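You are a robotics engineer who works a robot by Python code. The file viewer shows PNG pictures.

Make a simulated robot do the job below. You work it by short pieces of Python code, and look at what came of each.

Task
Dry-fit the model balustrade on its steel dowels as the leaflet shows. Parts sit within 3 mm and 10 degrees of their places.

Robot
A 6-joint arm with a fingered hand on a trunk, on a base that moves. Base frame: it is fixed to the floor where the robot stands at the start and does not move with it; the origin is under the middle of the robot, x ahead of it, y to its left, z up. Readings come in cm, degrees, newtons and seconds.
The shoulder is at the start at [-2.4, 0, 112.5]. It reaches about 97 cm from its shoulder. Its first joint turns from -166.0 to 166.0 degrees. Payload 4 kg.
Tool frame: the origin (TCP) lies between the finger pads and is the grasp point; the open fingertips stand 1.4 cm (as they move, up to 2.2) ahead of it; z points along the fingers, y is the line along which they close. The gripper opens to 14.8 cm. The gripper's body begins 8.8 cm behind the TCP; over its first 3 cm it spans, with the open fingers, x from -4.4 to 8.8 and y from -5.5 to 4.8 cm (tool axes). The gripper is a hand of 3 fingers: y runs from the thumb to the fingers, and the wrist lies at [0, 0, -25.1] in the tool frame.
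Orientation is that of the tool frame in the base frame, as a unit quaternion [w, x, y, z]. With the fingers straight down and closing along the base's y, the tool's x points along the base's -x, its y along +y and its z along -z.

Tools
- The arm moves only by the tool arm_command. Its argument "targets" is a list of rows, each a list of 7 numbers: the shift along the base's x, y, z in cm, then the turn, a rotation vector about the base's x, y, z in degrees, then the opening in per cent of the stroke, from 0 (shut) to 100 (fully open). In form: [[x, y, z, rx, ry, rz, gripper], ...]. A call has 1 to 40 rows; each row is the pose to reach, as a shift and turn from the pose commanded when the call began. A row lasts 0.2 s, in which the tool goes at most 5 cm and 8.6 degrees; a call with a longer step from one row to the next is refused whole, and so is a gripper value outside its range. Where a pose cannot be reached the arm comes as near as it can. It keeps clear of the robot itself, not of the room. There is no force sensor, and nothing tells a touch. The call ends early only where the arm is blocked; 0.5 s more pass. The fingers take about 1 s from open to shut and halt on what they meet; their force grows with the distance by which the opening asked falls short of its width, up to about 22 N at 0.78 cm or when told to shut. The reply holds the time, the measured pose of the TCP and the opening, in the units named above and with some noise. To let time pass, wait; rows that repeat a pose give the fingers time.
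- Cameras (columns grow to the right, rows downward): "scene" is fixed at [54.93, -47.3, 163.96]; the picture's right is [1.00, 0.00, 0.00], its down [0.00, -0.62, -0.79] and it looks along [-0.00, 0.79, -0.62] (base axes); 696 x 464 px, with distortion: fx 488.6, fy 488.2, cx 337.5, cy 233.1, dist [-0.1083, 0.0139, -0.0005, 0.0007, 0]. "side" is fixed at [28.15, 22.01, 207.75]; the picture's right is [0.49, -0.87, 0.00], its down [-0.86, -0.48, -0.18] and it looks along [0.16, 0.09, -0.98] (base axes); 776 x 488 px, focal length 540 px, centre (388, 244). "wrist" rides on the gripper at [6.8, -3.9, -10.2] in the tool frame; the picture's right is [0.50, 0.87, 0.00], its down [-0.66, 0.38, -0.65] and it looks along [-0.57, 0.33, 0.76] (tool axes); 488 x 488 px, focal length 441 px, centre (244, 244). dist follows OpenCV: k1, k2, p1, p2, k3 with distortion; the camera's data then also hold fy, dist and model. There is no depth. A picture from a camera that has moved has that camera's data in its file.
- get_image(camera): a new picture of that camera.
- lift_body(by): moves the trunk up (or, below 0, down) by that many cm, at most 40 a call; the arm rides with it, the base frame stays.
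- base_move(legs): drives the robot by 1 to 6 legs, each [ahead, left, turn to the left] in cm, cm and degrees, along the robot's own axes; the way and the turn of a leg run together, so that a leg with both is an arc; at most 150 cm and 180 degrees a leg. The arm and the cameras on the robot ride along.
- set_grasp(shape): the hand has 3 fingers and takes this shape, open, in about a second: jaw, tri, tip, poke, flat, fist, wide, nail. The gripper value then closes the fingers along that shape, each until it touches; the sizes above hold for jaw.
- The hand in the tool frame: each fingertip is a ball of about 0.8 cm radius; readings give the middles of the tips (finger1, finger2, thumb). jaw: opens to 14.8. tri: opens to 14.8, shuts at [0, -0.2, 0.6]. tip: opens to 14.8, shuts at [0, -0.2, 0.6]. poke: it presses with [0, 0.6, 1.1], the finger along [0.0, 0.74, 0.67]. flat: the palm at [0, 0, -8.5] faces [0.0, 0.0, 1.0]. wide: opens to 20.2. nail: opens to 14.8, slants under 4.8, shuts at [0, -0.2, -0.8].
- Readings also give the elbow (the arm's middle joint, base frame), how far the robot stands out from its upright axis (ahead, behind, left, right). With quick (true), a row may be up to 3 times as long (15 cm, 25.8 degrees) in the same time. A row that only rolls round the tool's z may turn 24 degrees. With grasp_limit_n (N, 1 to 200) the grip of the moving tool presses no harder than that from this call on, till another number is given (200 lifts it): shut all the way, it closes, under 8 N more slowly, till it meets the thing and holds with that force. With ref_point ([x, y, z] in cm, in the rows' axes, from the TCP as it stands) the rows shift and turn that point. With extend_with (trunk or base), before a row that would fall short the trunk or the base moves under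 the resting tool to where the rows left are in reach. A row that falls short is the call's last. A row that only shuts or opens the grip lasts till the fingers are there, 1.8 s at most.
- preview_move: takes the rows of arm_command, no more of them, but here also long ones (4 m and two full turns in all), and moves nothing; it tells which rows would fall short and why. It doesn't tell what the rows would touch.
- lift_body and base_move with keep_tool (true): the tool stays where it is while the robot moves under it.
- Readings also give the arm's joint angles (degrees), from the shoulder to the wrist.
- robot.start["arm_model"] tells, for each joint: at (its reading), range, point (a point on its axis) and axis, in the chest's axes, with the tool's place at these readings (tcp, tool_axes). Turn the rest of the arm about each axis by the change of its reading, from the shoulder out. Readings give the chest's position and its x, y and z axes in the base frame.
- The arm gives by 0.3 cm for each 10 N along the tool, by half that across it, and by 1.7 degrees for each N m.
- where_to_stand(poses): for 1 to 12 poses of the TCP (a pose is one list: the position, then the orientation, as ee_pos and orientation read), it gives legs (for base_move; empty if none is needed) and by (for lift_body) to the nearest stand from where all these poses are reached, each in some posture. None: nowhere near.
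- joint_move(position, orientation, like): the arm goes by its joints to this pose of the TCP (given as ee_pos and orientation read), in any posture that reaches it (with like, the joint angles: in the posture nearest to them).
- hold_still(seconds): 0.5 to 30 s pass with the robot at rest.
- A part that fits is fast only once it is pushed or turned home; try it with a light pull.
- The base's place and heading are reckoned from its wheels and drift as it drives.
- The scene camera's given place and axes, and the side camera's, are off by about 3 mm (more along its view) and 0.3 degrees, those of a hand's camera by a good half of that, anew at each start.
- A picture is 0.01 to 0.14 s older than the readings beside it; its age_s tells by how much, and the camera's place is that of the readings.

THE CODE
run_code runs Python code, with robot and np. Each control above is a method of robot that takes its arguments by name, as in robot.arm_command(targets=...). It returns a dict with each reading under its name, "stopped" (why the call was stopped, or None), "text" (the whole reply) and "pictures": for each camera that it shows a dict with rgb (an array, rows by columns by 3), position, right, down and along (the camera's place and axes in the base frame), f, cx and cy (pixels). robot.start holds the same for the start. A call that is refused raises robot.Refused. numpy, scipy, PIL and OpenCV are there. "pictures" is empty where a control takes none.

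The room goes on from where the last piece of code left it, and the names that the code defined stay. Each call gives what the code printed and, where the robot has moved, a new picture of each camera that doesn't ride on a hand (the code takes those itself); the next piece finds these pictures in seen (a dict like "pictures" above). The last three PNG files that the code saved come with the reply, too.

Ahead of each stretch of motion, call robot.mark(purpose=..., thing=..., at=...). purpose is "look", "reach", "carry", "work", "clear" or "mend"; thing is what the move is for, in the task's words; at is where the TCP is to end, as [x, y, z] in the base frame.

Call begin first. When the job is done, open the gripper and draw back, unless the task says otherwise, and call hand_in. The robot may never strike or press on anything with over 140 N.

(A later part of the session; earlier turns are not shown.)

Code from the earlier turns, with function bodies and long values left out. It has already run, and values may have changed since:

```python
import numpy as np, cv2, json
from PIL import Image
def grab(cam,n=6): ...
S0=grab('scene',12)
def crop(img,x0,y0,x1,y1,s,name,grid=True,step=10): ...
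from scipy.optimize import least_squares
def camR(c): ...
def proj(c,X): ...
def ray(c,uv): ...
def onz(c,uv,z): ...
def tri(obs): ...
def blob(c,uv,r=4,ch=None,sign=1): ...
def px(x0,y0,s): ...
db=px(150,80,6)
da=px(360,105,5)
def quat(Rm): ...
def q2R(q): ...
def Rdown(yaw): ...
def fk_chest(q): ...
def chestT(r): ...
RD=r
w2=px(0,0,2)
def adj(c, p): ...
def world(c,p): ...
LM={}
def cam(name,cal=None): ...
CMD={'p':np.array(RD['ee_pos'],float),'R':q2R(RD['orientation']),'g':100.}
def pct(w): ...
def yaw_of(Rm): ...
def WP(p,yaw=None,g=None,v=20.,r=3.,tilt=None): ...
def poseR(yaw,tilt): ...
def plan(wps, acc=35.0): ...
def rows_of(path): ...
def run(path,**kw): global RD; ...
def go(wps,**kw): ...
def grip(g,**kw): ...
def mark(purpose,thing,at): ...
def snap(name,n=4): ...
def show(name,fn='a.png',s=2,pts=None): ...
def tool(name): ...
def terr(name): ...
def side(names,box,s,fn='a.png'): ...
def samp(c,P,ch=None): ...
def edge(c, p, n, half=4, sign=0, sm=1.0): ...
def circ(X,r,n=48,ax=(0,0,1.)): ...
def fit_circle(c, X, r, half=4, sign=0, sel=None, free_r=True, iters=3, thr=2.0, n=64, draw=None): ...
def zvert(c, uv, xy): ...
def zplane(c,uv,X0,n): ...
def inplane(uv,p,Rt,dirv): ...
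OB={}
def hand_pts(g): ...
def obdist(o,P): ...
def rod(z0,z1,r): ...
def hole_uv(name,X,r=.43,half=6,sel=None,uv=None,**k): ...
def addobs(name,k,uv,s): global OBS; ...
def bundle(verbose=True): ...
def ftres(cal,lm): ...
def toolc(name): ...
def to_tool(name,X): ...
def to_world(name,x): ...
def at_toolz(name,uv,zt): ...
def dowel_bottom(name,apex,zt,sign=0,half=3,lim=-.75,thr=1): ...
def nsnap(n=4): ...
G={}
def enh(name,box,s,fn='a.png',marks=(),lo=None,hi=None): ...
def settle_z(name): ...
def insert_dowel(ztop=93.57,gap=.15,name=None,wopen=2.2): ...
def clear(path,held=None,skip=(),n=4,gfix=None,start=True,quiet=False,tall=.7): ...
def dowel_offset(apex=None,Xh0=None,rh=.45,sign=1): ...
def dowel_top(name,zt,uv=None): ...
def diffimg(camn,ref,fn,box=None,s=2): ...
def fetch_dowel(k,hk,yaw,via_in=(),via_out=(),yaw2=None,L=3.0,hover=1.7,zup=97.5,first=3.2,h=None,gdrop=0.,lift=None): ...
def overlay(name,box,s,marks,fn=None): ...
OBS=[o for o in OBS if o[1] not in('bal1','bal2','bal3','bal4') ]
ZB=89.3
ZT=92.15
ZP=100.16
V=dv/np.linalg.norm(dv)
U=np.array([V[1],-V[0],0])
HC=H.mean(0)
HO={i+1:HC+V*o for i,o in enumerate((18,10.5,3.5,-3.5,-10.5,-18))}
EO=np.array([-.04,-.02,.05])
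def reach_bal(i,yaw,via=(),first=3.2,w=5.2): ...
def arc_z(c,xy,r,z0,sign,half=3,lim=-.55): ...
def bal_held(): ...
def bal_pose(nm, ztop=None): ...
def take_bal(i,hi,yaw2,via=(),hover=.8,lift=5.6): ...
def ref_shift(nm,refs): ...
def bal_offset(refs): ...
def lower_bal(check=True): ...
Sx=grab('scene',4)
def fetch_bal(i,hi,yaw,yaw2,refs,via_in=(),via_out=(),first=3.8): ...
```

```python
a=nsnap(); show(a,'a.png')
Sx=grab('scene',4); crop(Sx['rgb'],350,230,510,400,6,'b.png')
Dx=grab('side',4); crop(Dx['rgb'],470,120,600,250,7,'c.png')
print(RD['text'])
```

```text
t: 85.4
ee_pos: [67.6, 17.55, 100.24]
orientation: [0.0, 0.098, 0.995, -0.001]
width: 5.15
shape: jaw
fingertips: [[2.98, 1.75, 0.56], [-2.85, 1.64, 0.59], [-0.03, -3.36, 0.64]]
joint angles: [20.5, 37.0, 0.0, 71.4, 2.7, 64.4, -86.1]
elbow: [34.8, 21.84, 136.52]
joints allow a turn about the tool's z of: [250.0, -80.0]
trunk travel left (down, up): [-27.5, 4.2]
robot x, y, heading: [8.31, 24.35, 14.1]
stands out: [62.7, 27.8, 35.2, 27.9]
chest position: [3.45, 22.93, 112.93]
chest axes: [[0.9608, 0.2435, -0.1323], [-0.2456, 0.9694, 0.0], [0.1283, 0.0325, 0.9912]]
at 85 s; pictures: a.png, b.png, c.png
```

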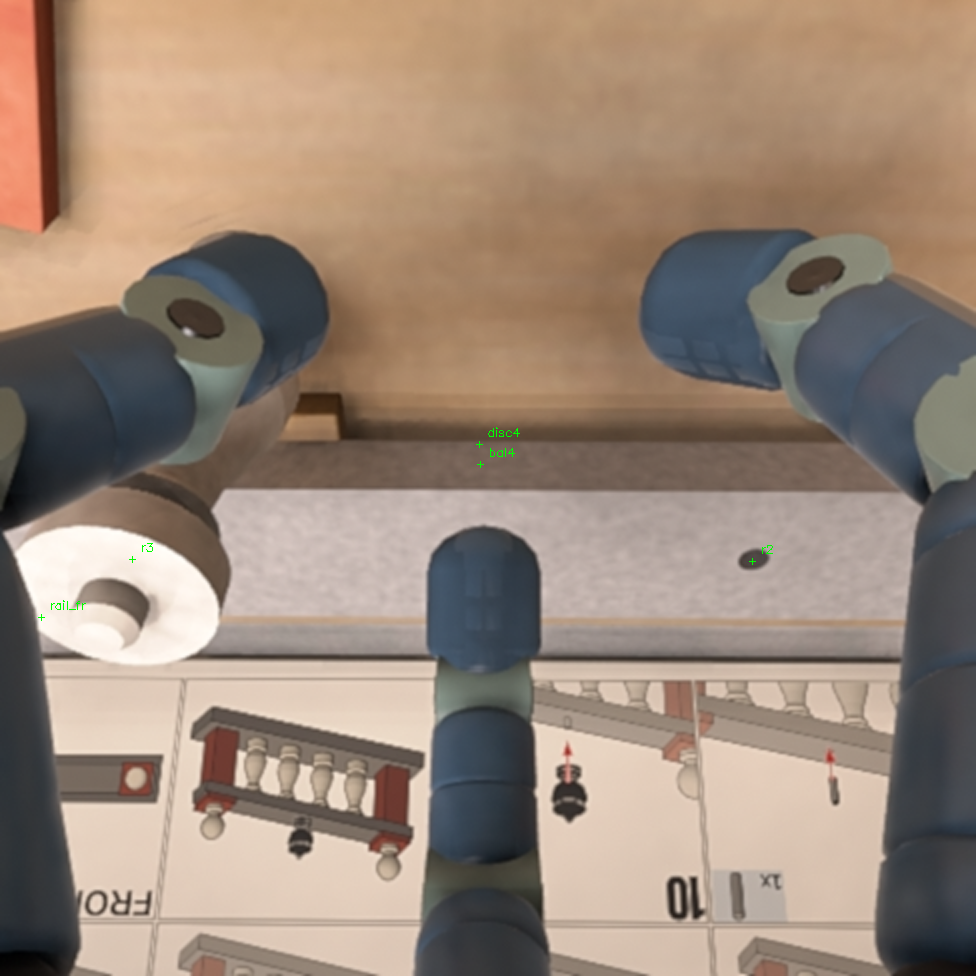

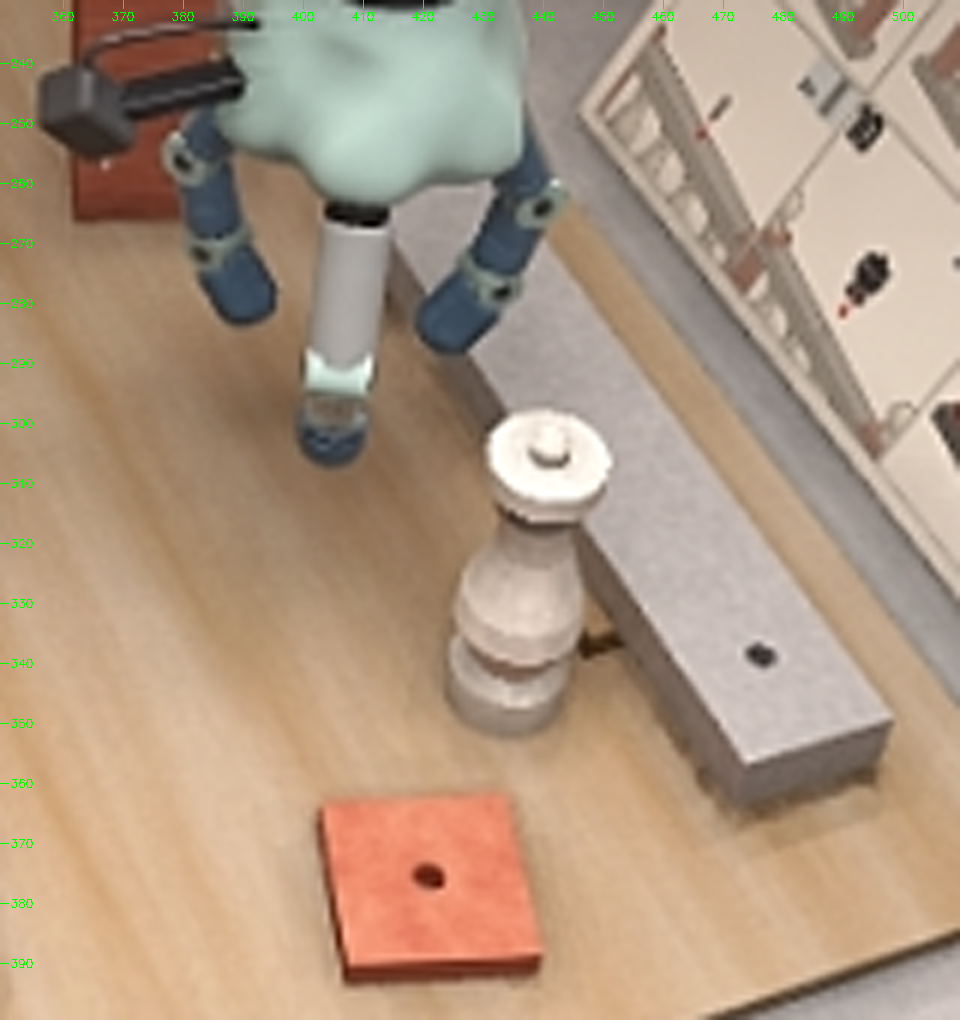

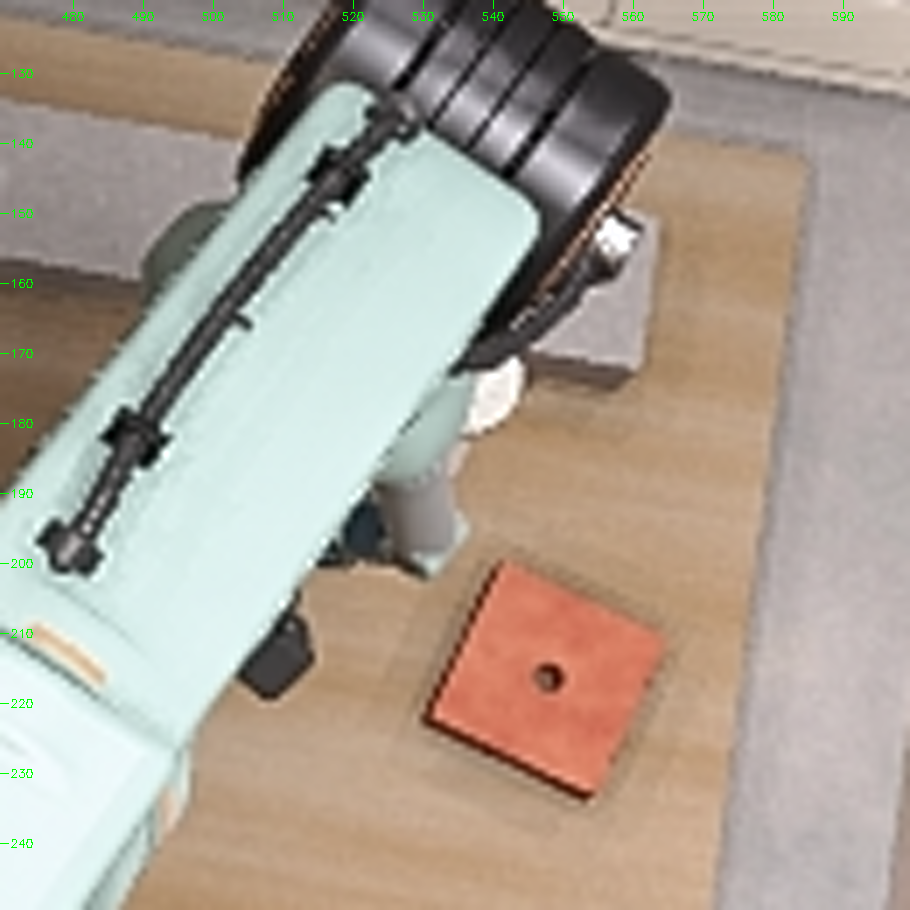

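```python
settle_z(a); c=cam(a)
X=onz(c,w2(125,594),ZP); o=fit_circle(c,X,1.8,half=6,sign=-1,thr=4); print('wrist',o[:3],len(o[3]))
cs=dict(cam('S')); cs['f32']=Sx['f32']; cs['rgb']=Sx['rgb']
X2=onz(cs,(350+549/6-.5,230+456/6-.5),ZP); o2=fit_circle(cs,X2,1.8,half=2,sign=-1,thr=3,n=32); print('scene',o2[:3])
print(tri([(c,proj(c,o[0])[0]),(cs,proj(cs,o2[0])[0])]))
f=fit_circle(cs,np.r_[o2[0][:2],ZB+1.42],1.9,half=2,sign=-1,sel=lambda n,p:n[1]>.1,free_r=False,thr=2,n=32); print('ring',f[:3])
diffimg('scene',S0,'a.png',(200,110,540,440),4)
```

```text
wrist (array([ 73.06,  12.61, 100.16]), np.float64(1.8069841001146851), np.float64(0.004232796580284415)) 53
scene (array([ 73.13,  12.59, 100.16]), np.float64(1.8102591985434955), np.float64(0.014277667528065736))
(array([ 73.13,  12.61, 100.12]), [array([0.11, 0.39]), array([-0.05,  0.06])])
ring (array([73.12, 12.59, 90.72]), 1.9, np.float64(0.024900423725518372))
at 85 s; pictures: a.png
```

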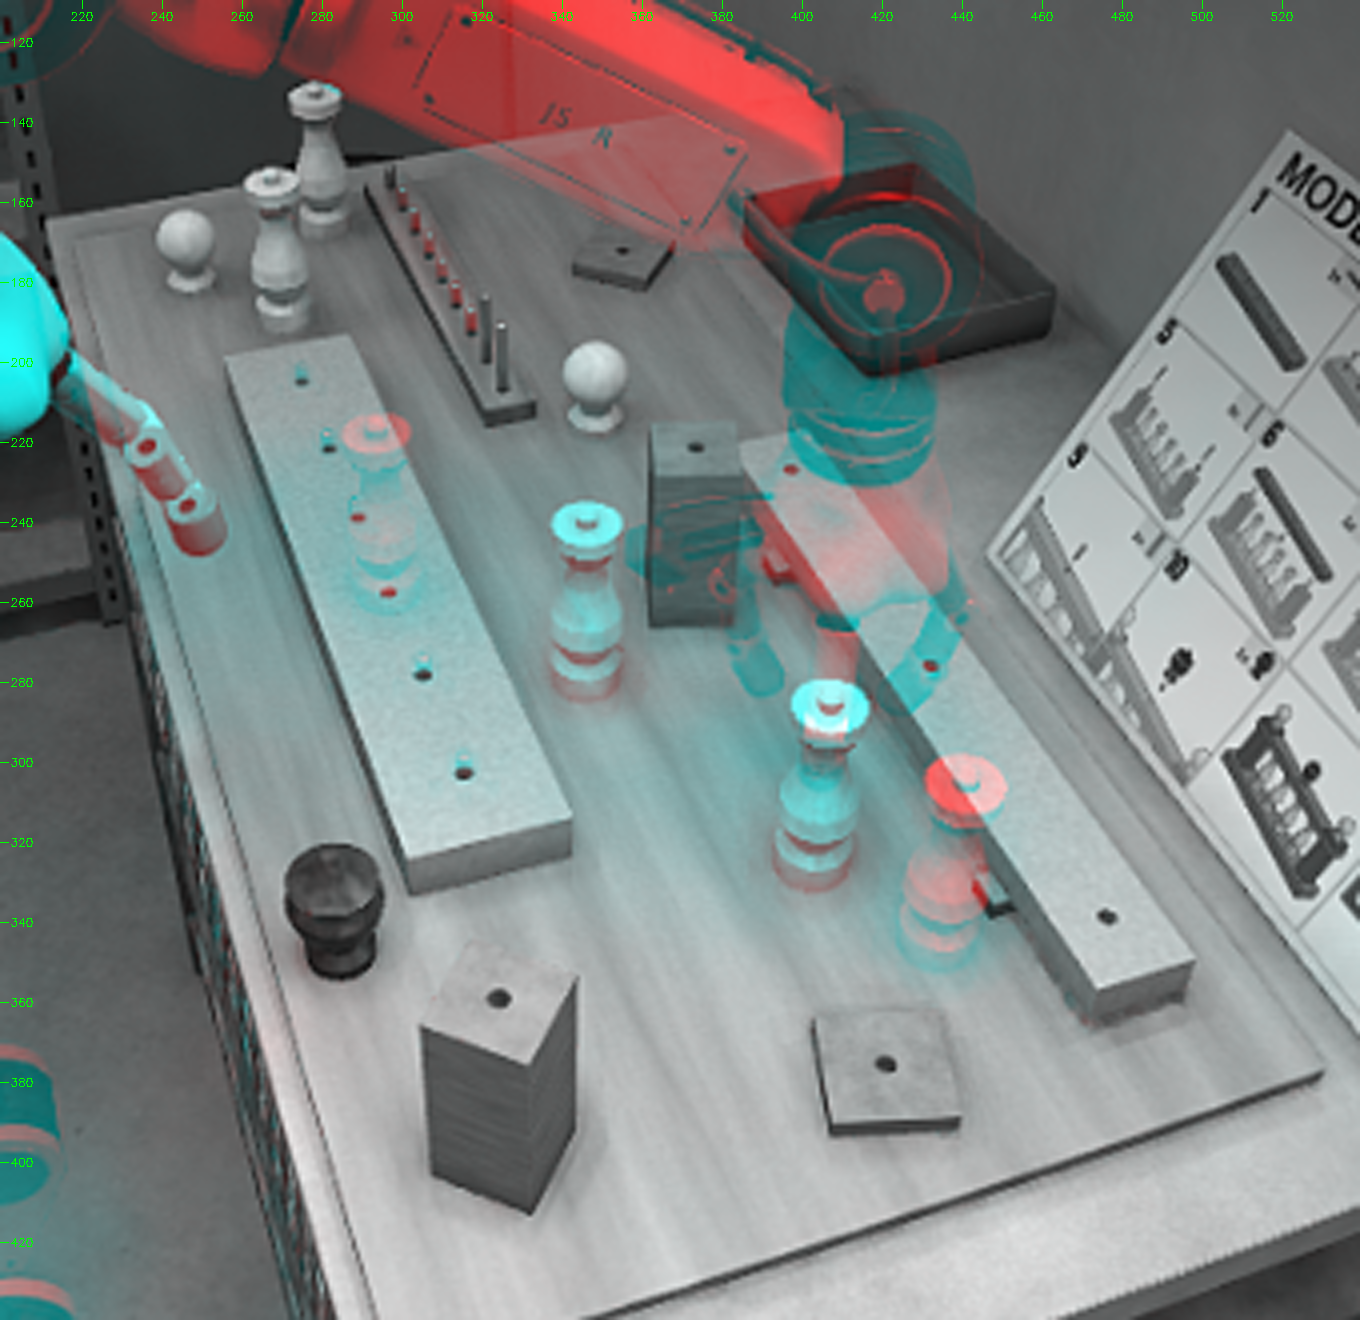

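```python
LM['disc4']=np.array([73.1,12.6,ZP]); OBS=[o for o in OBS]
OB['bal4']=('cyl',LM['disc4'][:2].copy(),1.9,ZP); OB['balt4']=('cyl',LM['disc4'][:2].copy(),.6,ZP+.8)
g=np.array([73.1,12.6,ZP+.1])-EO
path=plan([WP(CMD['p']+[.6,-.5,2.9],v=8,r=1.5,g=pct(5.6)),WP(g+[0,0,2.9],v=10,r=1.5,g=pct(5.6)),WP(g,v=4,g=pct(5.2))],acc=25)
print(clear(path,n=4,tall=.3)); pv=robot.preview_move(targets=rows_of(path)); print(pv['text'])
if 'every row' in pv['text']:
    mark('mend','baluster',g); run(path); a=nsnap(); settle_z(a); show(a,'a.png',pts={}); print(bal_pose(a,CMD['p'][2]+EO[2]-ZP))
```

```text
clear: hand-bal4 0.6@9, hand-balt4 1.9@9, hand-rail 6.3@9, hand-cB 8.6@9
0.622921383060787
every row is in reach
fingertips at the last pose, as now bent (base frame): [[70.5, 14.9, 99.7], [76.3, 13.7, 99.7], [72.4, 9.3, 99.7]]
t 87.5 n 9 cmd [ 73.14  12.62 100.21] err [0.   0.01 0.03] rot err [-0.24 -0.09 -0.25] w 5.1 q [24.3, 49.3, 0.0, 48.0, 3.0, 75.6, -89.4]
(array([-0.12,  0.  ,  0.1 ]), array([-0.07,  0.04,  9.54]), (np.float64(0.005), 30, np.float64(0.006), 29))
at 88 s; pictures: scene, side, a.png
```

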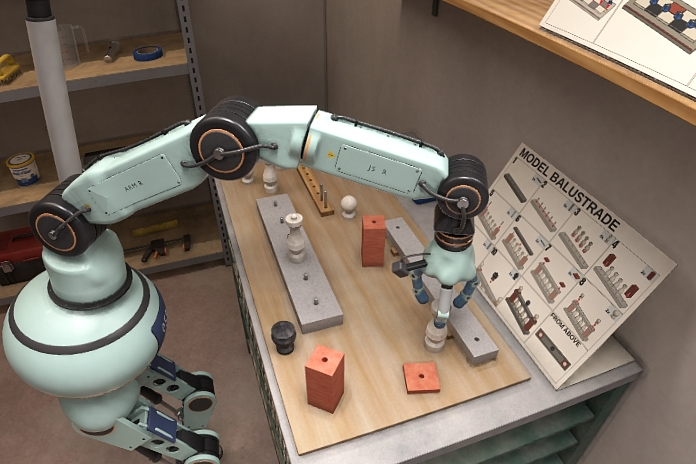

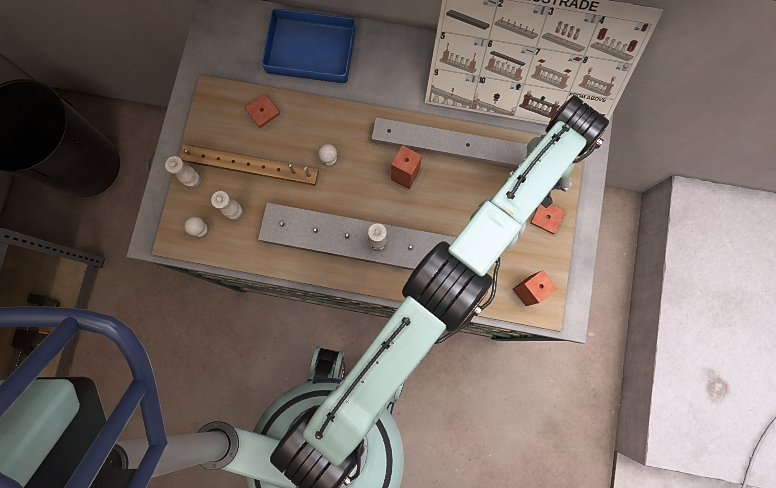

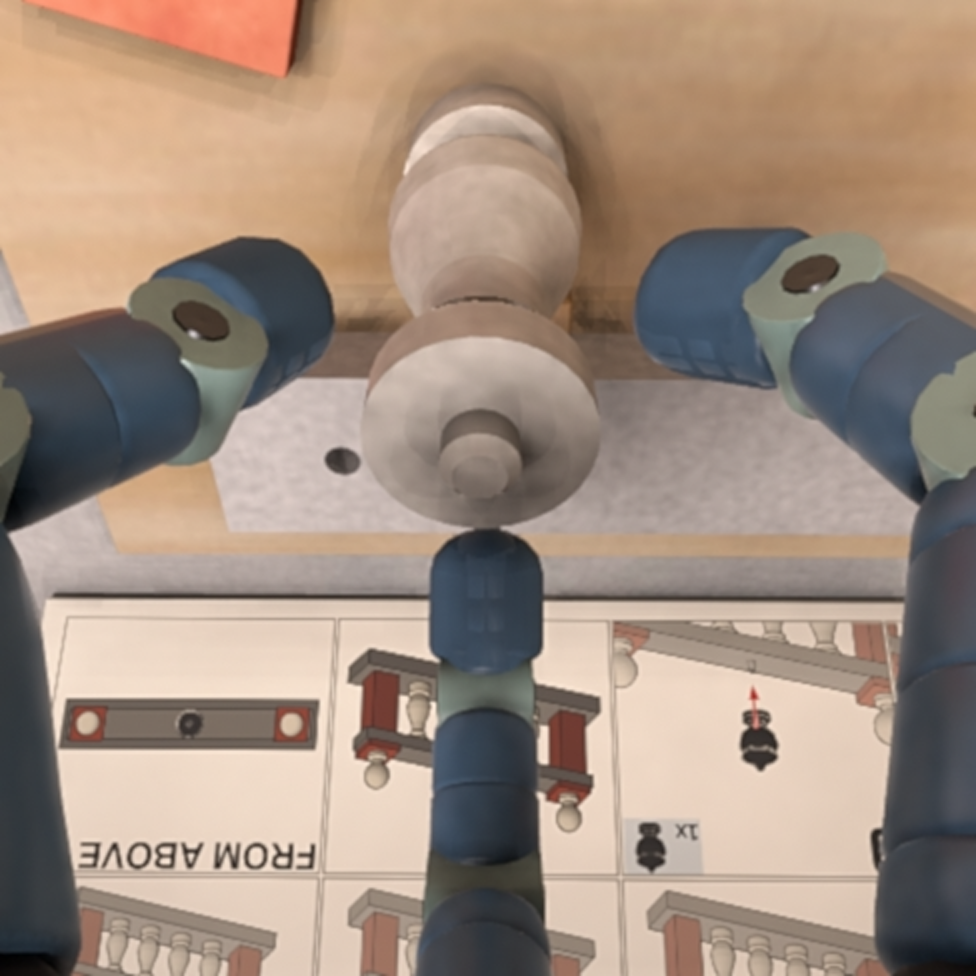

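```python
take_bal(4,5,-11,lift=3.8); bal_offset([6]); show(G['hov'],'b.png',pts={})
```

```text
t 88.8 n 1 cmd [ 73.14  12.62 100.21] err [0.01 0.   0.  ] rot err [-0.24 -0.09 -0.25] w 3.03 q [24.3, 49.3, 0.0, 48.0, 3.0, 75.6, -89.4]
W40 gripped [-0.13  0.02  0.1 ] [-0.08  0.05  9.54] (np.float64(0.009), 34, np.float64(0.005), 29) [[1.87, 1.11, 0.66], [-2.17, 1.15, 0.6], [0.0, -2.33, 0.6]]
clear: held-e5 0.8@14, held-base 2.2@14, held-rail 2.3@0, hand-balS4 2.4@14
t 92.1 n 14 cmd [ 47.9   28.08 105.34] err [-0.02  0.09  0.06] rot err [-0.24 -0.09 -0.25] w 3.07 q [8.5, 5.2, 0.0, 114.3, 1.0, 52.9, -73.6]
ref 6 [-0.07  0.07  0.  ] 0.004 24
top [-0.14  0.04  0.1 ] ring [-0.04  0.05  9.54] (np.float64(0.009), 50, np.float64(0.005), 27) foot [47.85 28.22 94.4 ] lean [0.09 0.02] corr [ 0.02 -0.06]
at 92 s; pictures: scene, side, a.png, b.png
```

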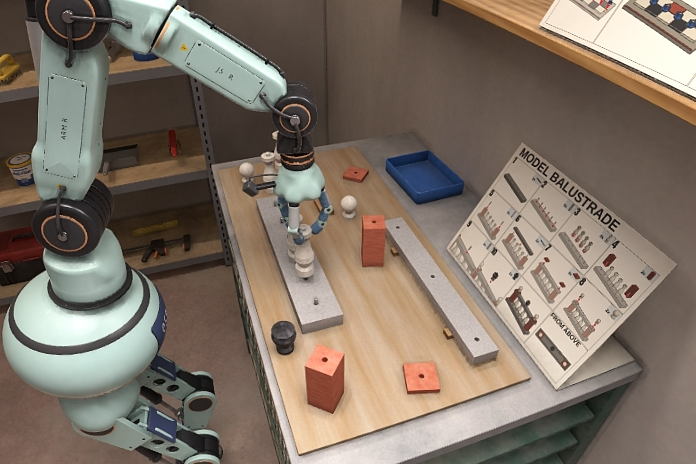

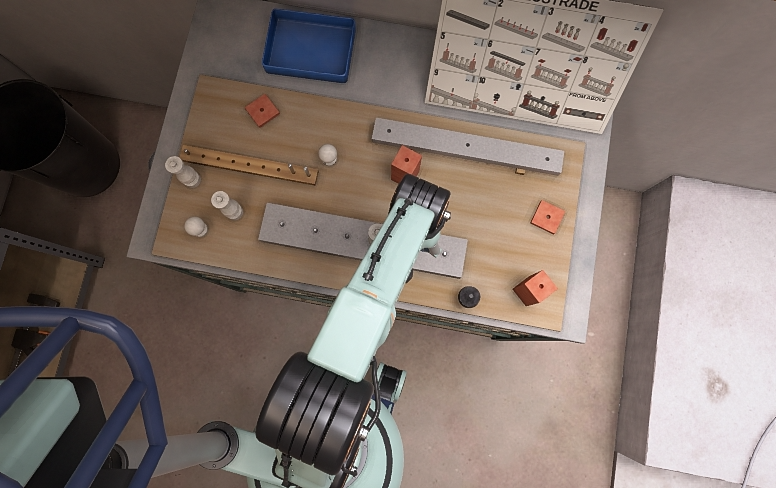

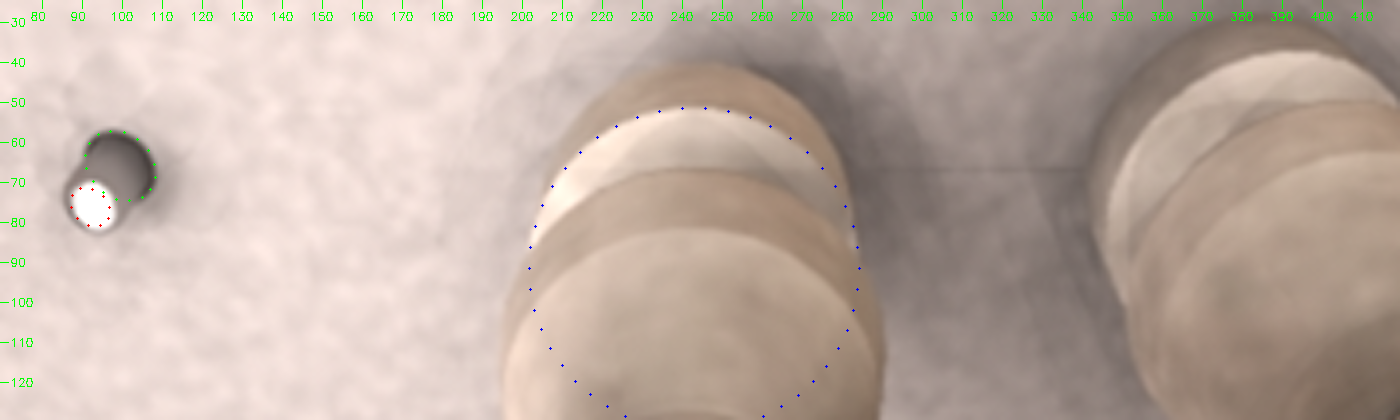

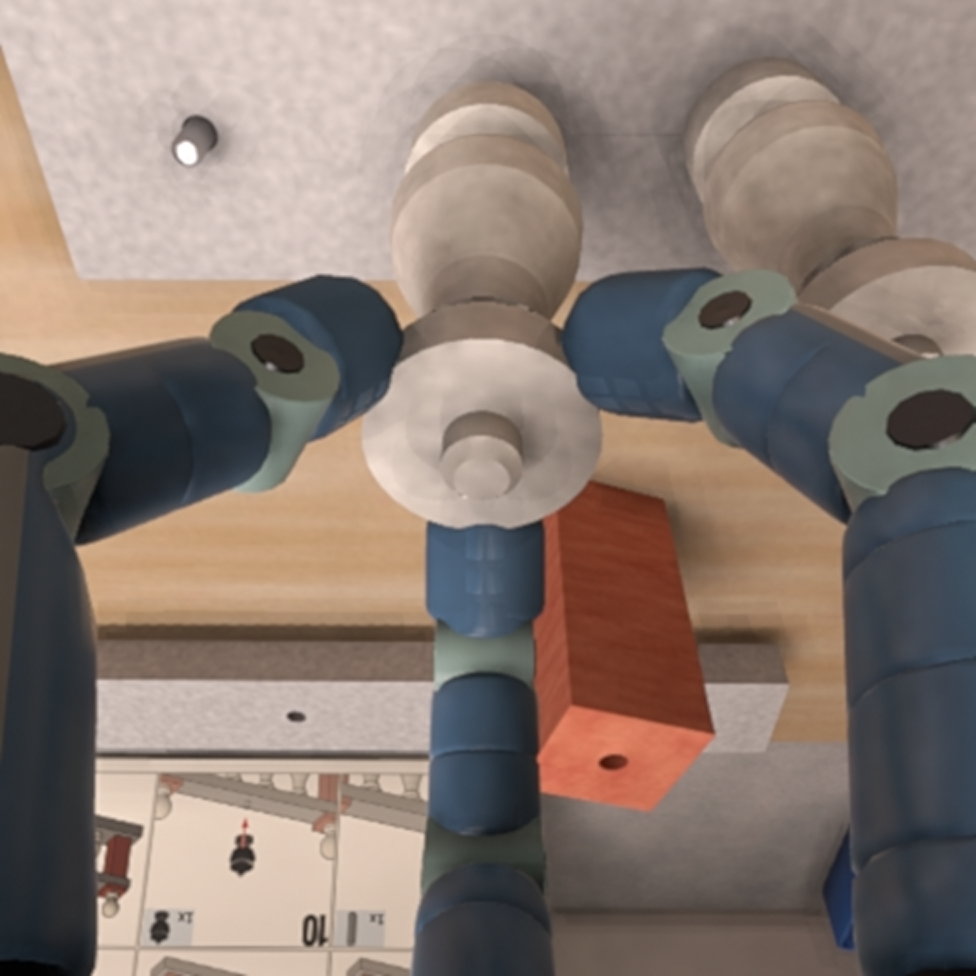

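```python
def lower_bal():
    p=CMD['p'].copy(); p[:2]+=G['corr']; zs=ZT+G['zb']-EO[2]
    go([WP([p[0],p[1],zs+1.75],v=3,r=.1),WP([p[0],p[1],zs+.04],v=2)])
    a=nsnap(); settle_z(a); t,b,q=bal_pose(a); print('down',t-G['t'],b-G['b'],q)
    if np.linalg.norm(t-G['t'])>.2 or np.linalg.norm(b-G['b'])>.3: show(a,'a.png',pts={}); raise RuntimeError('rode up')
    mark('clear','baluster',CMD['p']+[0,0,3.5]); grip(pct(5.2)); r=nsnap(); settle_z(r); t2,b2,q=bal_pose(r); print('released',t2-t,b2-b,q,'top',to_world(r,t2),'ring',to_world(r,b2),HO[G['hi']])
    G['rel']=r; show(r,'b.png',pts={},s=1)
    hi=G['hi']; OB['balS%d'%hi]=('cyl',HO[hi][:2].copy(),1.9,ZT+ZP-ZB); OB['baltS%d'%hi]=('cyl',HO[hi][:2].copy(),.6,ZT+ZP-ZB+.8); del OB['e%d'%hi]
def fetch_bal(i,hi,yaw,yaw2,refs,via_in=(),via_out=(),first=3.9,**kw):
    d=LM['disc%d'%i]; g=np.array([d[0],d[1],ZP+.1])-EO
    path=plan([WP(CMD['p']+[0,0,first],v=12,r=2)]+list(via_in)+[WP(g+[0,0,5.2],yaw=yaw,g=pct(5.2),r=2.),WP(g+[0,0,3.2],v=9)])
    if clear(path,n=5,tall=.5)<0: raise RuntimeError('path')
    mark('reach','baluster',g); run(path); a=nsnap(); settle_z(a); show(a,'c.png',pts={'x':d},s=1)
    o=fit_circle(cam(a),d,1.8,half=7,sign=-1,thr=3); t=to_tool(a,o[0]); print('seen',o[:3],len(o[3]),t)
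    if abs(o[1]-1.8)>.06 or np.linalg.norm(t[:2])>.5 or len(o[3])<25: raise RuntimeError('not there')
    dxy=(o[0]-to_world(a,[-.05,0,0]))[:2]
    go([WP(g+np.r_[dxy,1.5],v=7,r=.3),WP(g+np.r_[dxy,0],v=4)])
    a=nsnap(); settle_z(a); t,b,q=bal_pose(a,CMD['p'][2]+EO[2]-ZP); print('before grip',t,b,q)
    if np.linalg.norm(t[:2])>.3 or q[1]<25: show(a,'a.png',pts={}); raise RuntimeError('off')
    take_bal(i,hi,yaw2,via_out,**kw); bal_offset(refs)
lower_bal()
fetch_bal(2,3,-11,-11,[2],via_in=[WP([43,46,107.5],r=5)],via_out=[WP([42.5,53,106.8],r=5)])
```

```text
t 93.6 n 6 cmd [ 47.92  28.02 103.1 ] err [-0.02 -0.03  0.19] rot err [-0.11  0.01 -0.25] w 3.09 q [8.6, 7.1, 0.0, 115.9, 1.1, 49.5, -73.9]
down [-0.05 -0.01 -0.  ] [0.01 0.02 0.  ] (np.float64(0.006), 47, np.float64(0.007), 29)
t 94.7 n 1 cmd [ 47.92  28.02 103.1 ] err [-0.04 -0.03  0.1 ] rot err [-0.24 -0.09 -0.25] w 5.28 q [8.6, 7.1, 0.0, 116.0, 1.1, 49.3, -73.9]
released [0.05 0.02 0.  ] [ 0.01  0.01 -0.  ] (np.float64(0.019), 52, np.float64(0.006), 29) top [ 47.98  28.07 103.02] ring [47.89 28.08 93.58] [47.95 28.09 92.15]
clear: hand-balS5 0.6@0, hand-balS4 1.1@0, hand-baltS5 1.8@2, hand-baltS4 2.0@3, hand-bal2 2.2@14
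t 98.0 n 14 cmd [ 36.36  66.82 103.41] err [ 0.01 -0.04  0.07] rot err [-0.24 -0.09 -0.25] w 5.28 q [-42.9, 23.1, 0.0, 93.1, -6.4, 58.6, -18.6]
seen (array([ 36.22,  66.73, 100.16]), np.float64(1.8014175153981096), np.float64(0.0023539563632926507)) 64 [-0.02 -0.1   3.31]
t 99.2 n 4 cmd [ 36.32  66.72 100.21] err [-0.09  0.04  0.07] rot err [-0.24 -0.09 -0.25] w 5.28 q [-42.6, 25.2, 0.0, 95.4, -6.7, 54.1, -18.4]
before grip [-0.08 -0.02  0.1 ] [-0.03  0.01  9.54] (np.float64(0.005), 63, np.float64(0.005), 29)
t 100.7 n 1 cmd [ 36.32  66.72 100.21] err [-0.09  0.03  0.05] rot err [-0.24 -0.09 -0.25] w 3.16 q [-42.6, 25.2, 0.0, 95.4, -6.7, 54.1, -18.4]
W46 gripped [-0.11 -0.01  0.1 ] [-0.07  0.02  9.54] (np.float64(0.01), 64, np.float64(0.007), 29) [[1.93, 1.13, 0.63], [-2.09, 1.2, 0.6], [-0.06, -2.37, 0.57]]
clear: held-e3 0.8@13, held-e2 2.2@9, held-base 2.2@13, held-e1 2.3@7
t 103.8 n 13 cmd [ 43.44  41.37 105.34] err [ 0.   -0.04  0.14] rot err [-0.24 -0.09 -0.25] w 3.1 q [-12.2, 4.4, 0.0, 115.4, -2.3, 52.8, -51.1]
ref 2 [-0.11 -0.16  0.  ] 0.004 25
top [-0.08  0.02  0.1 ] ring [0.03 0.1  9.54] (np.float64(0.006), 45, np.float64(0.004), 26) foot [43.35 41.36 94.43] lean [ 0.08 -0.06] corr [ 0.02 -0.17]
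at 104 s; pictures: scene, side, b.png, c.png, a.png
```

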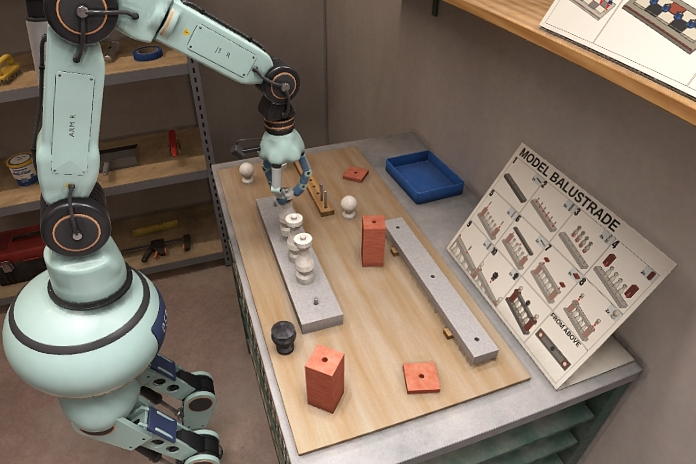

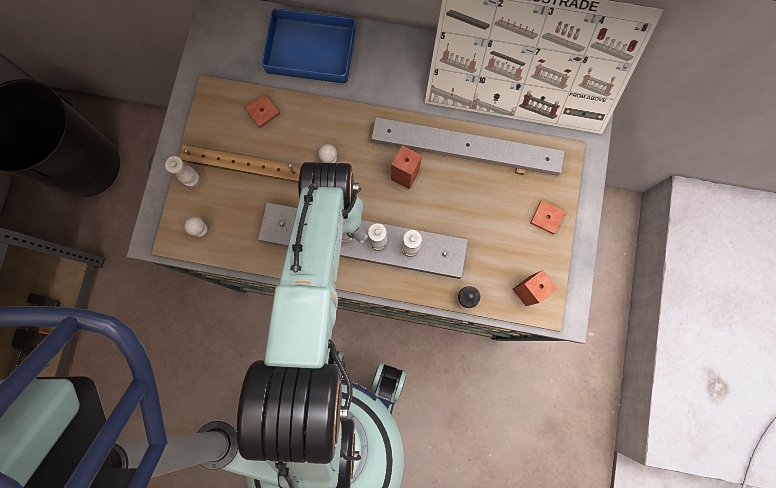

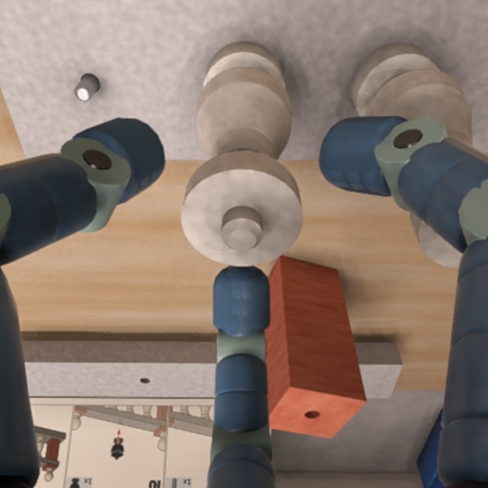

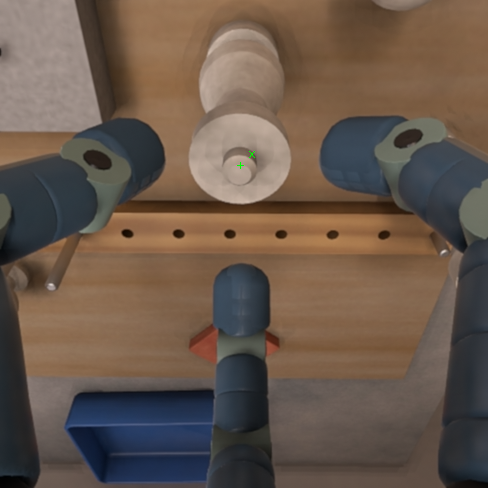

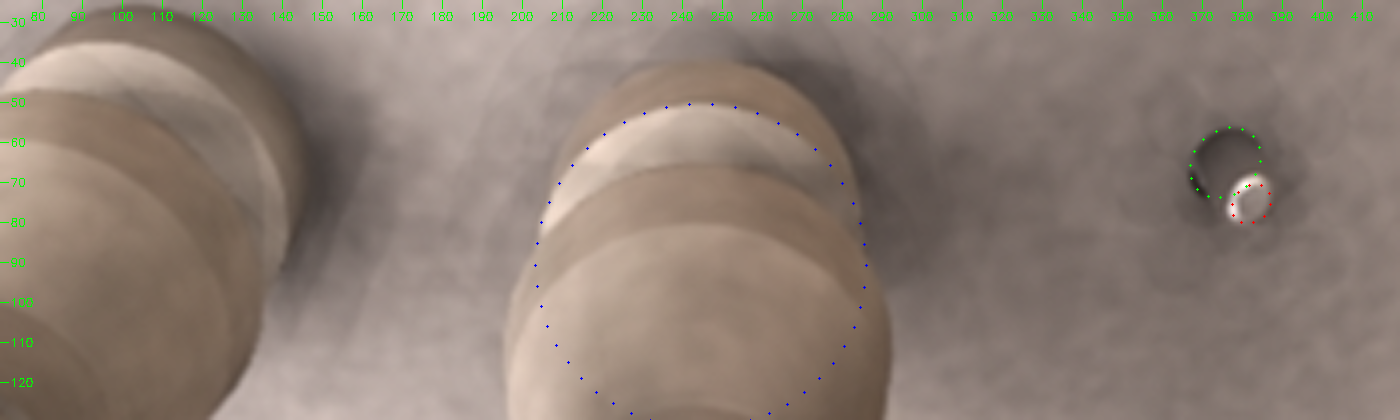

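```python
lower_bal()
fetch_bal(1,2,-11,-11,[1],via_in=[WP([40.5,60,107.3],r=5)],via_out=[WP([40.5,62,106.8],r=5)])
```

```text
t 105.3 n 6 cmd [ 43.46  41.2  103.1 ] err [-0.04  0.03  0.16] rot err [-0.24 -0.09 -0.25] w 3.1 q [-12.0, 6.2, 0.0, 117.2, -2.5, 49.2, -51.1]
down [-0.01  0.    0.  ] [-0.01  0.    0.  ] (np.float64(0.007), 47, np.float64(0.006), 29)
t 106.4 n 1 cmd [ 43.46  41.2  103.1 ] err [0.03 0.11 0.13] rot err [-0.24 -0.09 -0.25] w 5.26 q [-12.0, 6.3, 0.0, 117.3, -2.5, 49.0, -51.1]
released [-0.02  0.07 -0.  ] [-0.02  0.02  0.  ] (np.float64(0.014), 51, np.float64(0.006), 29) top [ 43.39  41.46 103.  ] ring [43.3  41.47 93.56] [43.47 41.36 92.15]
clear: hand-balS3 0.6@0, hand-balS4 0.9@0, hand-baltS3 1.7@3, hand-baltS4 2.0@0, hand-bal1 2.2@14
t 109.6 n 14 cmd [ 38.05  79.27 103.41] err [0.   0.1  0.02] rot err [-0.24 -0.09  0.22] w 5.24 q [-47.8, 42.1, 0.0, 60.0, -6.0, 73.0, -15.7]
seen (array([ 37.96,  79.14, 100.16]), np.float64(1.8014125096880407), np.float64(0.002000245770135134)) 63 [ 0.04 -0.17  3.26]
t 110.8 n 4 cmd [ 37.93  79.11 100.21] err [-0.03 -0.06  0.04] rot err [-0.24 -0.09  0.22] w 5.24 q [-47.5, 43.0, 0.0, 63.6, -6.2, 68.4, -15.5]
before grip [-0.09  0.04  0.1 ] [-0.04  0.06  9.54] (np.float64(0.009), 64, np.float64(0.006), 27)
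t 112.5 n 1 cmd [ 37.93  79.11 100.21] err [-0.02 -0.07  0.01] rot err [-0.24 -0.09  0.22] w 3.14 q [-47.5, 43.0, 0.0, 63.6, -6.2, 68.4, -15.5]
W52 gripped [-0.1   0.04  0.1 ] [-0.04  0.05  9.54] (np.float64(0.015), 60, np.float64(0.005), 27) [[1.93, 1.16, 0.48], [-1.92, 1.11, 0.66], [0.05, -2.27, 0.53]]
clear: held-e2 0.9@15, held-rack 2.1@0, held-e1 2.2@11, held-base 2.2@15
t 115.9 n 15 cmd [ 41.22  47.97 105.34] err [-0.03  0.08  0.1 ] rot err [-0.12 -0.1   0.22] w 3.14 q [-22.1, 6.6, 0.0, 112.9, -3.7, 53.5, -40.9]
ref 1 [ 0.12 -0.13  0.  ] 0.004 24
top [-0.1   0.03  0.1 ] ring [-0.    0.06  9.54] (np.float64(0.01), 48, np.float64(0.004), 27) foot [41.32 47.93 94.44] lean [ 0.08 -0.02] corr [ 0.03 -0.08]
at 116 s; pictures: scene, side, b.png, c.png, a.png
```

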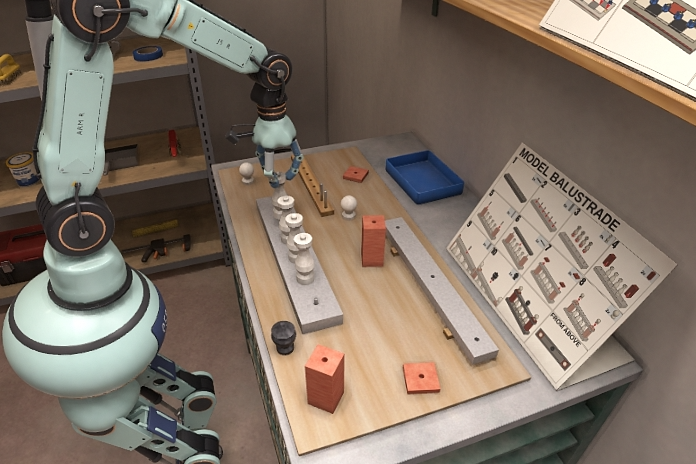

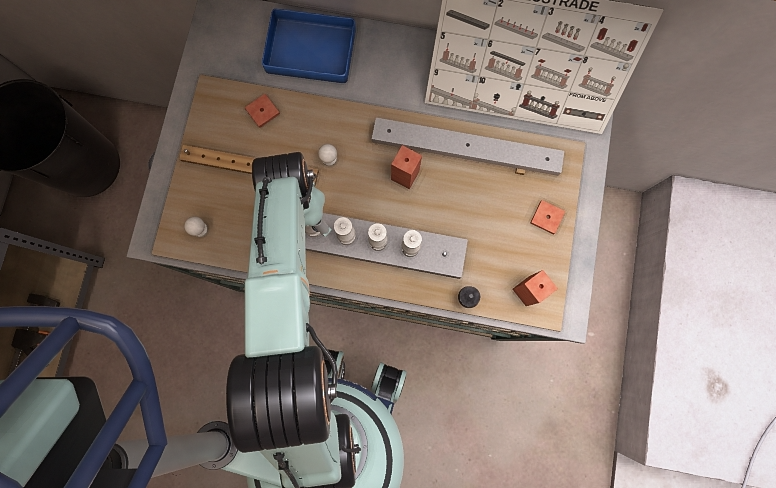

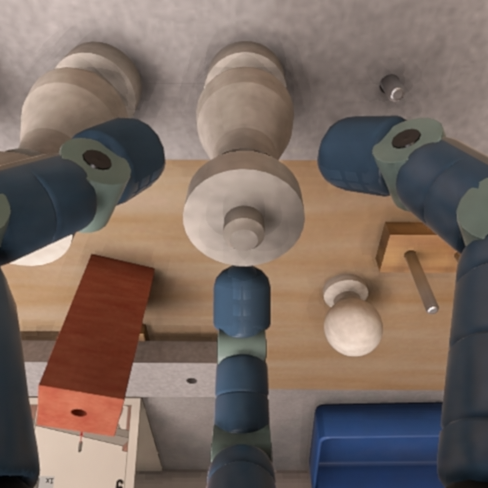

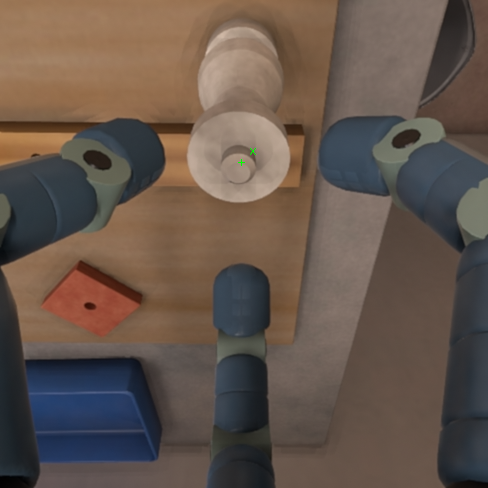

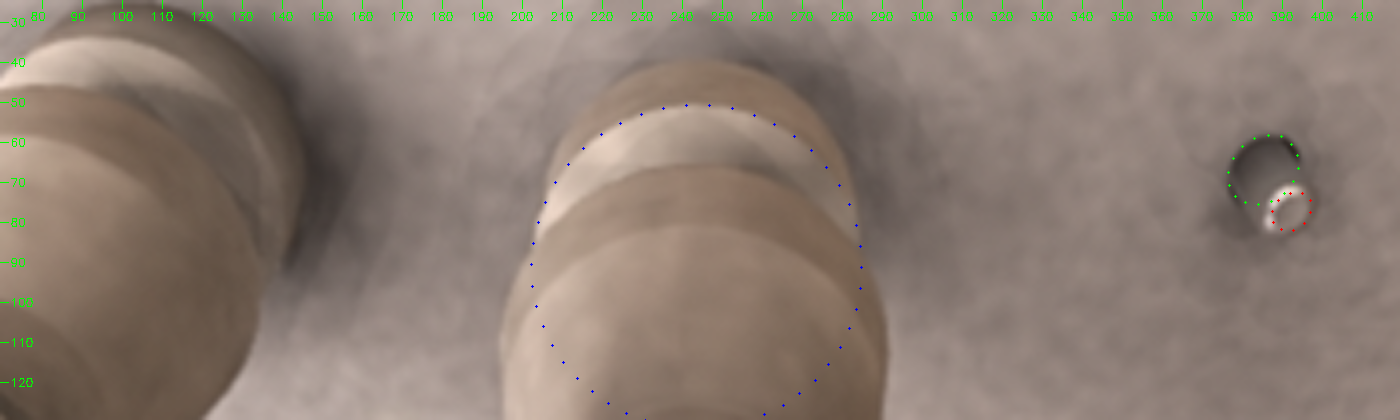

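```python
lower_bal()
def finger_mask(c):
    f=c['f32']; m=((f[...,2]>f[...,0]*1.03+1)&(f.mean(2)<135))|((f[...,1]>f[...,0]+.5)&(f.mean(2)<150))
    m=cv2.morphologyEx(m.astype(np.uint8),cv2.MORPH_OPEN,np.ones((5,5)))
    return cv2.dilate(m,np.ones((9,9)))>0
def fit_segs(cs,segf,x0,half=5,iters=3,thr=2.,step=4.,mask=True,prior=None,draw=None,fs=.4):
    # cs: cameras; segf(x) -> list of (A,B) in the world; fits x to picture edges
    x=np.array(x0,float); cs=cs if isinstance(cs,list) else [cs]; Ms=[finger_mask(c) if mask and c['rgb'].shape[1]==488 else None for c in cs]
    for it in range(iters):
        E=[]
        for ci,c in enumerate(cs):
            for si,(A,B) in enumerate(segf(x)):
                if min((A-c['position'])@c['along'],(B-c['position'])@c['along'])<1: continue
                a,b=proj(c,[A,B]); L_=np.linalg.norm(b-a); tg=(b-a)/L_; n=np.array([-tg[1],tg[0]])
                for t in np.linspace(.07,.93,max(3,int(min(L_,1500)/step))):
                    p=proj(c,A+(B-A)*t)[0]
                    if not(4<p[0]<c['rgb'].shape[1]-5 and 4<p[1]<c['rgb'].shape[0]-5): continue
                    if Ms[ci] is not None and Ms[ci][int(p[1]),int(p[0])]: continue
                    e,m=edge(c,p,n,half if it==0 else min(half,2.5))
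                    if m>thr: E.append((ci,si,t,e,n))
        def f(x):
            S_=segf(x); r=[]
            for ci,c in enumerate(cs):
                Ei=[e for e in E if e[0]==ci]
                if not Ei: continue
                P=proj(c,[S_[e[1]][0]+(S_[e[1]][1]-S_[e[1]][0])*e[2] for e in Ei]); r.append(((P-np.array([e[3] for e in Ei]))*np.array([e[4] for e in Ei])).sum(1))
            if prior is not None: r.append((x-np.array(x0))/np.array(prior)*fs)
            return np.concatenate(r)
        s=least_squares(f,x,loss='cauchy',f_scale=fs); x=s.x
    if draw:
        outs=[]
        for ci,c in enumerate(cs):
            im=cv2.resize(c['rgb'],None,fx=2,fy=2,interpolation=cv2.INTER_CUBIC)
            for e,r_ in zip([e for e in E if e[0]==ci],s.fun[sum(e[0]<ci for e in E):]): cv2.circle(im,(int((e[3][0]+.5)*2),int((e[3][1]+.5)*2)),1,(0,255,0) if abs(r_)<.8 else (255,0,255),-1)
            outs.append(im)
        Image.fromarray(outs[0]).save(draw)
    return x,round(float(np.median(np.abs(s.fun))),2),np.bincount([e[1] for e in E],minlength=len(segf(x)))
def rect(cx,cy,z,a,hx,hy):
    e1=np.array([np.cos(np.radians(a)),np.sin(np.radians(a)),0]); e2=np.array([-e1[1],e1[0],0]); o=np.array([cx,cy,z])
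    P=[o+sx*hx*e1+sy*hy*e2 for sx,sy in((1,1),(-1,1),(-1,-1),(1,-1))]; return [(P[i],P[(i+1)%4]) for i in range(4)]
cD=cam('D'); cS=cam('S')
def guess(c,corners,z):
    P=np.array([onz(c,u,z) for u in corners]); d=P[1]-P[0]; return P.mean(0),np.degrees(np.arctan2(d[1],d[0]))%90,np.linalg.norm(d)/2
SQ={}
for k,cor,z,extra in (('pA',[da(211,201),da(309,255),da(255,349),da(157,294)],ZP,['W1']),('pB',[da(823,893),da(896,989),da(991,917),da(913,825)],ZP,['W0']),('cA',[db(570,172),db(693,83),db(779,194),db(657,280)],90.35,['W3']),('cB',[da(908,476),da(1026,532),da(974,641),da(856,585)],90.35,['W0'])):
    o,a0,hh=guess(cD,cor,z)
    for cs in ([cD],[cS],[cam(e) for e in extra]):
        x,r_,n=fit_segs(cs,lambda x:rect(x[0],x[1],z,x[2],x[3],x[3]),[LM[k][0],LM[k][1],a0,hh],half=2 if cs[0]['rgb'].shape[1]>488 else 4,step=2); print(k,x,r_,n)
    SQ[k]=x
for nm in ('W6','W23','W41','W1'):
    print(nm,fit_segs(cam(nm),lambda x:[(HC+U*s*x[i]-V*22,HC+U*s*x[i]+V*22) for i,s in((0,-1),(1,1))]+[(HC-U*4+V*s*x[i],HC+U*4+V*s*x[i]) for i,s in((2,-1),(3,1))],[4.2,4.2,22.5,22.5],half=6,prior=[1,1,1,1],thr=3))
```

```text
t 117.4 n 6 cmd [ 41.25  47.89 103.1 ] err [-0.06  0.01  0.08] rot err [-0.24 -0.09  0.22] w 3.16 q [-21.8, 8.4, 0.0, 114.5, -3.9, 50.1, -40.8]
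down [ 0.01  0.01 -0.  ] [0.01 0.01 0.  ] (np.float64(0.012), 51, np.float64(0.004), 28)
t 118.5 n 1 cmd [ 41.25  47.89 103.1 ] err [-0.07  0.01  0.09] rot err [-0.12 -0.1   0.22] w 5.36 q [-21.8, 8.4, 0.0, 114.5, -3.9, 50.1, -40.8]
released [ 0.06  0.02 -0.  ] [0.01 0.   0.  ] (np.float64(0.011), 56, np.float64(0.005), 28) top [ 41.23  48.06 103.08] ring [41.19 48.05 93.64] [41.23 47.99 92.15]
pA [62.59 37.35 90.75  2.39] 0.07 [11 10  9 11]
pA [62.64 37.33 91.56  2.38] 0.14 [ 5 11  6 10]
pA [62.56 37.38 90.49  2.39] 0.08 [31 19 29 20]
pB [52.63  1.14 66.03  2.41] 0.06 [12 11 12 11]
pB [52.63  1.12 66.06  2.4 ] 0.06 [12 14 11 14]
pB [52.63  1.14 66.01  2.4 ] 0.06 [30 23 29 23]
cA [59.94 73.84 66.45  2.84] 0.14 [11 12 11 11]
cA [59.9  73.8  67.19  2.9 ] 0.08 [6 9 6 8]
cA [59.91 73.87 66.49  2.89] 0.07 [40 22 18 42]
cB [69.56  4.72  2.42  2.83] 0.05 [12 12 12 12]
cB [69.6   4.69  1.47  2.86] 0.18 [15 11 16 13]
cB [69.55  4.7   2.38  2.89] 0.17 [16 25 16 24]
W6 (array([ 4.23,  4.15, 22.5 , 22.48]), 0.09, array([80, 12,  0, 30]))
W23 (array([ 4.24,  4.22, 22.47, 22.5 ]), 0.06, array([23, 11, 51,  0]))
W41 (array([ 4.2 ,  4.18, 22.4 , 22.5 ]), 0.06, array([ 0, 33, 30,  0]))
W1 (array([ 4.24,  4.24, 22.5 , 22.5 ]), 0.07, array([ 77, 123,   0,  22]))
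at 119 s; pictures: scene, side, b.png
```

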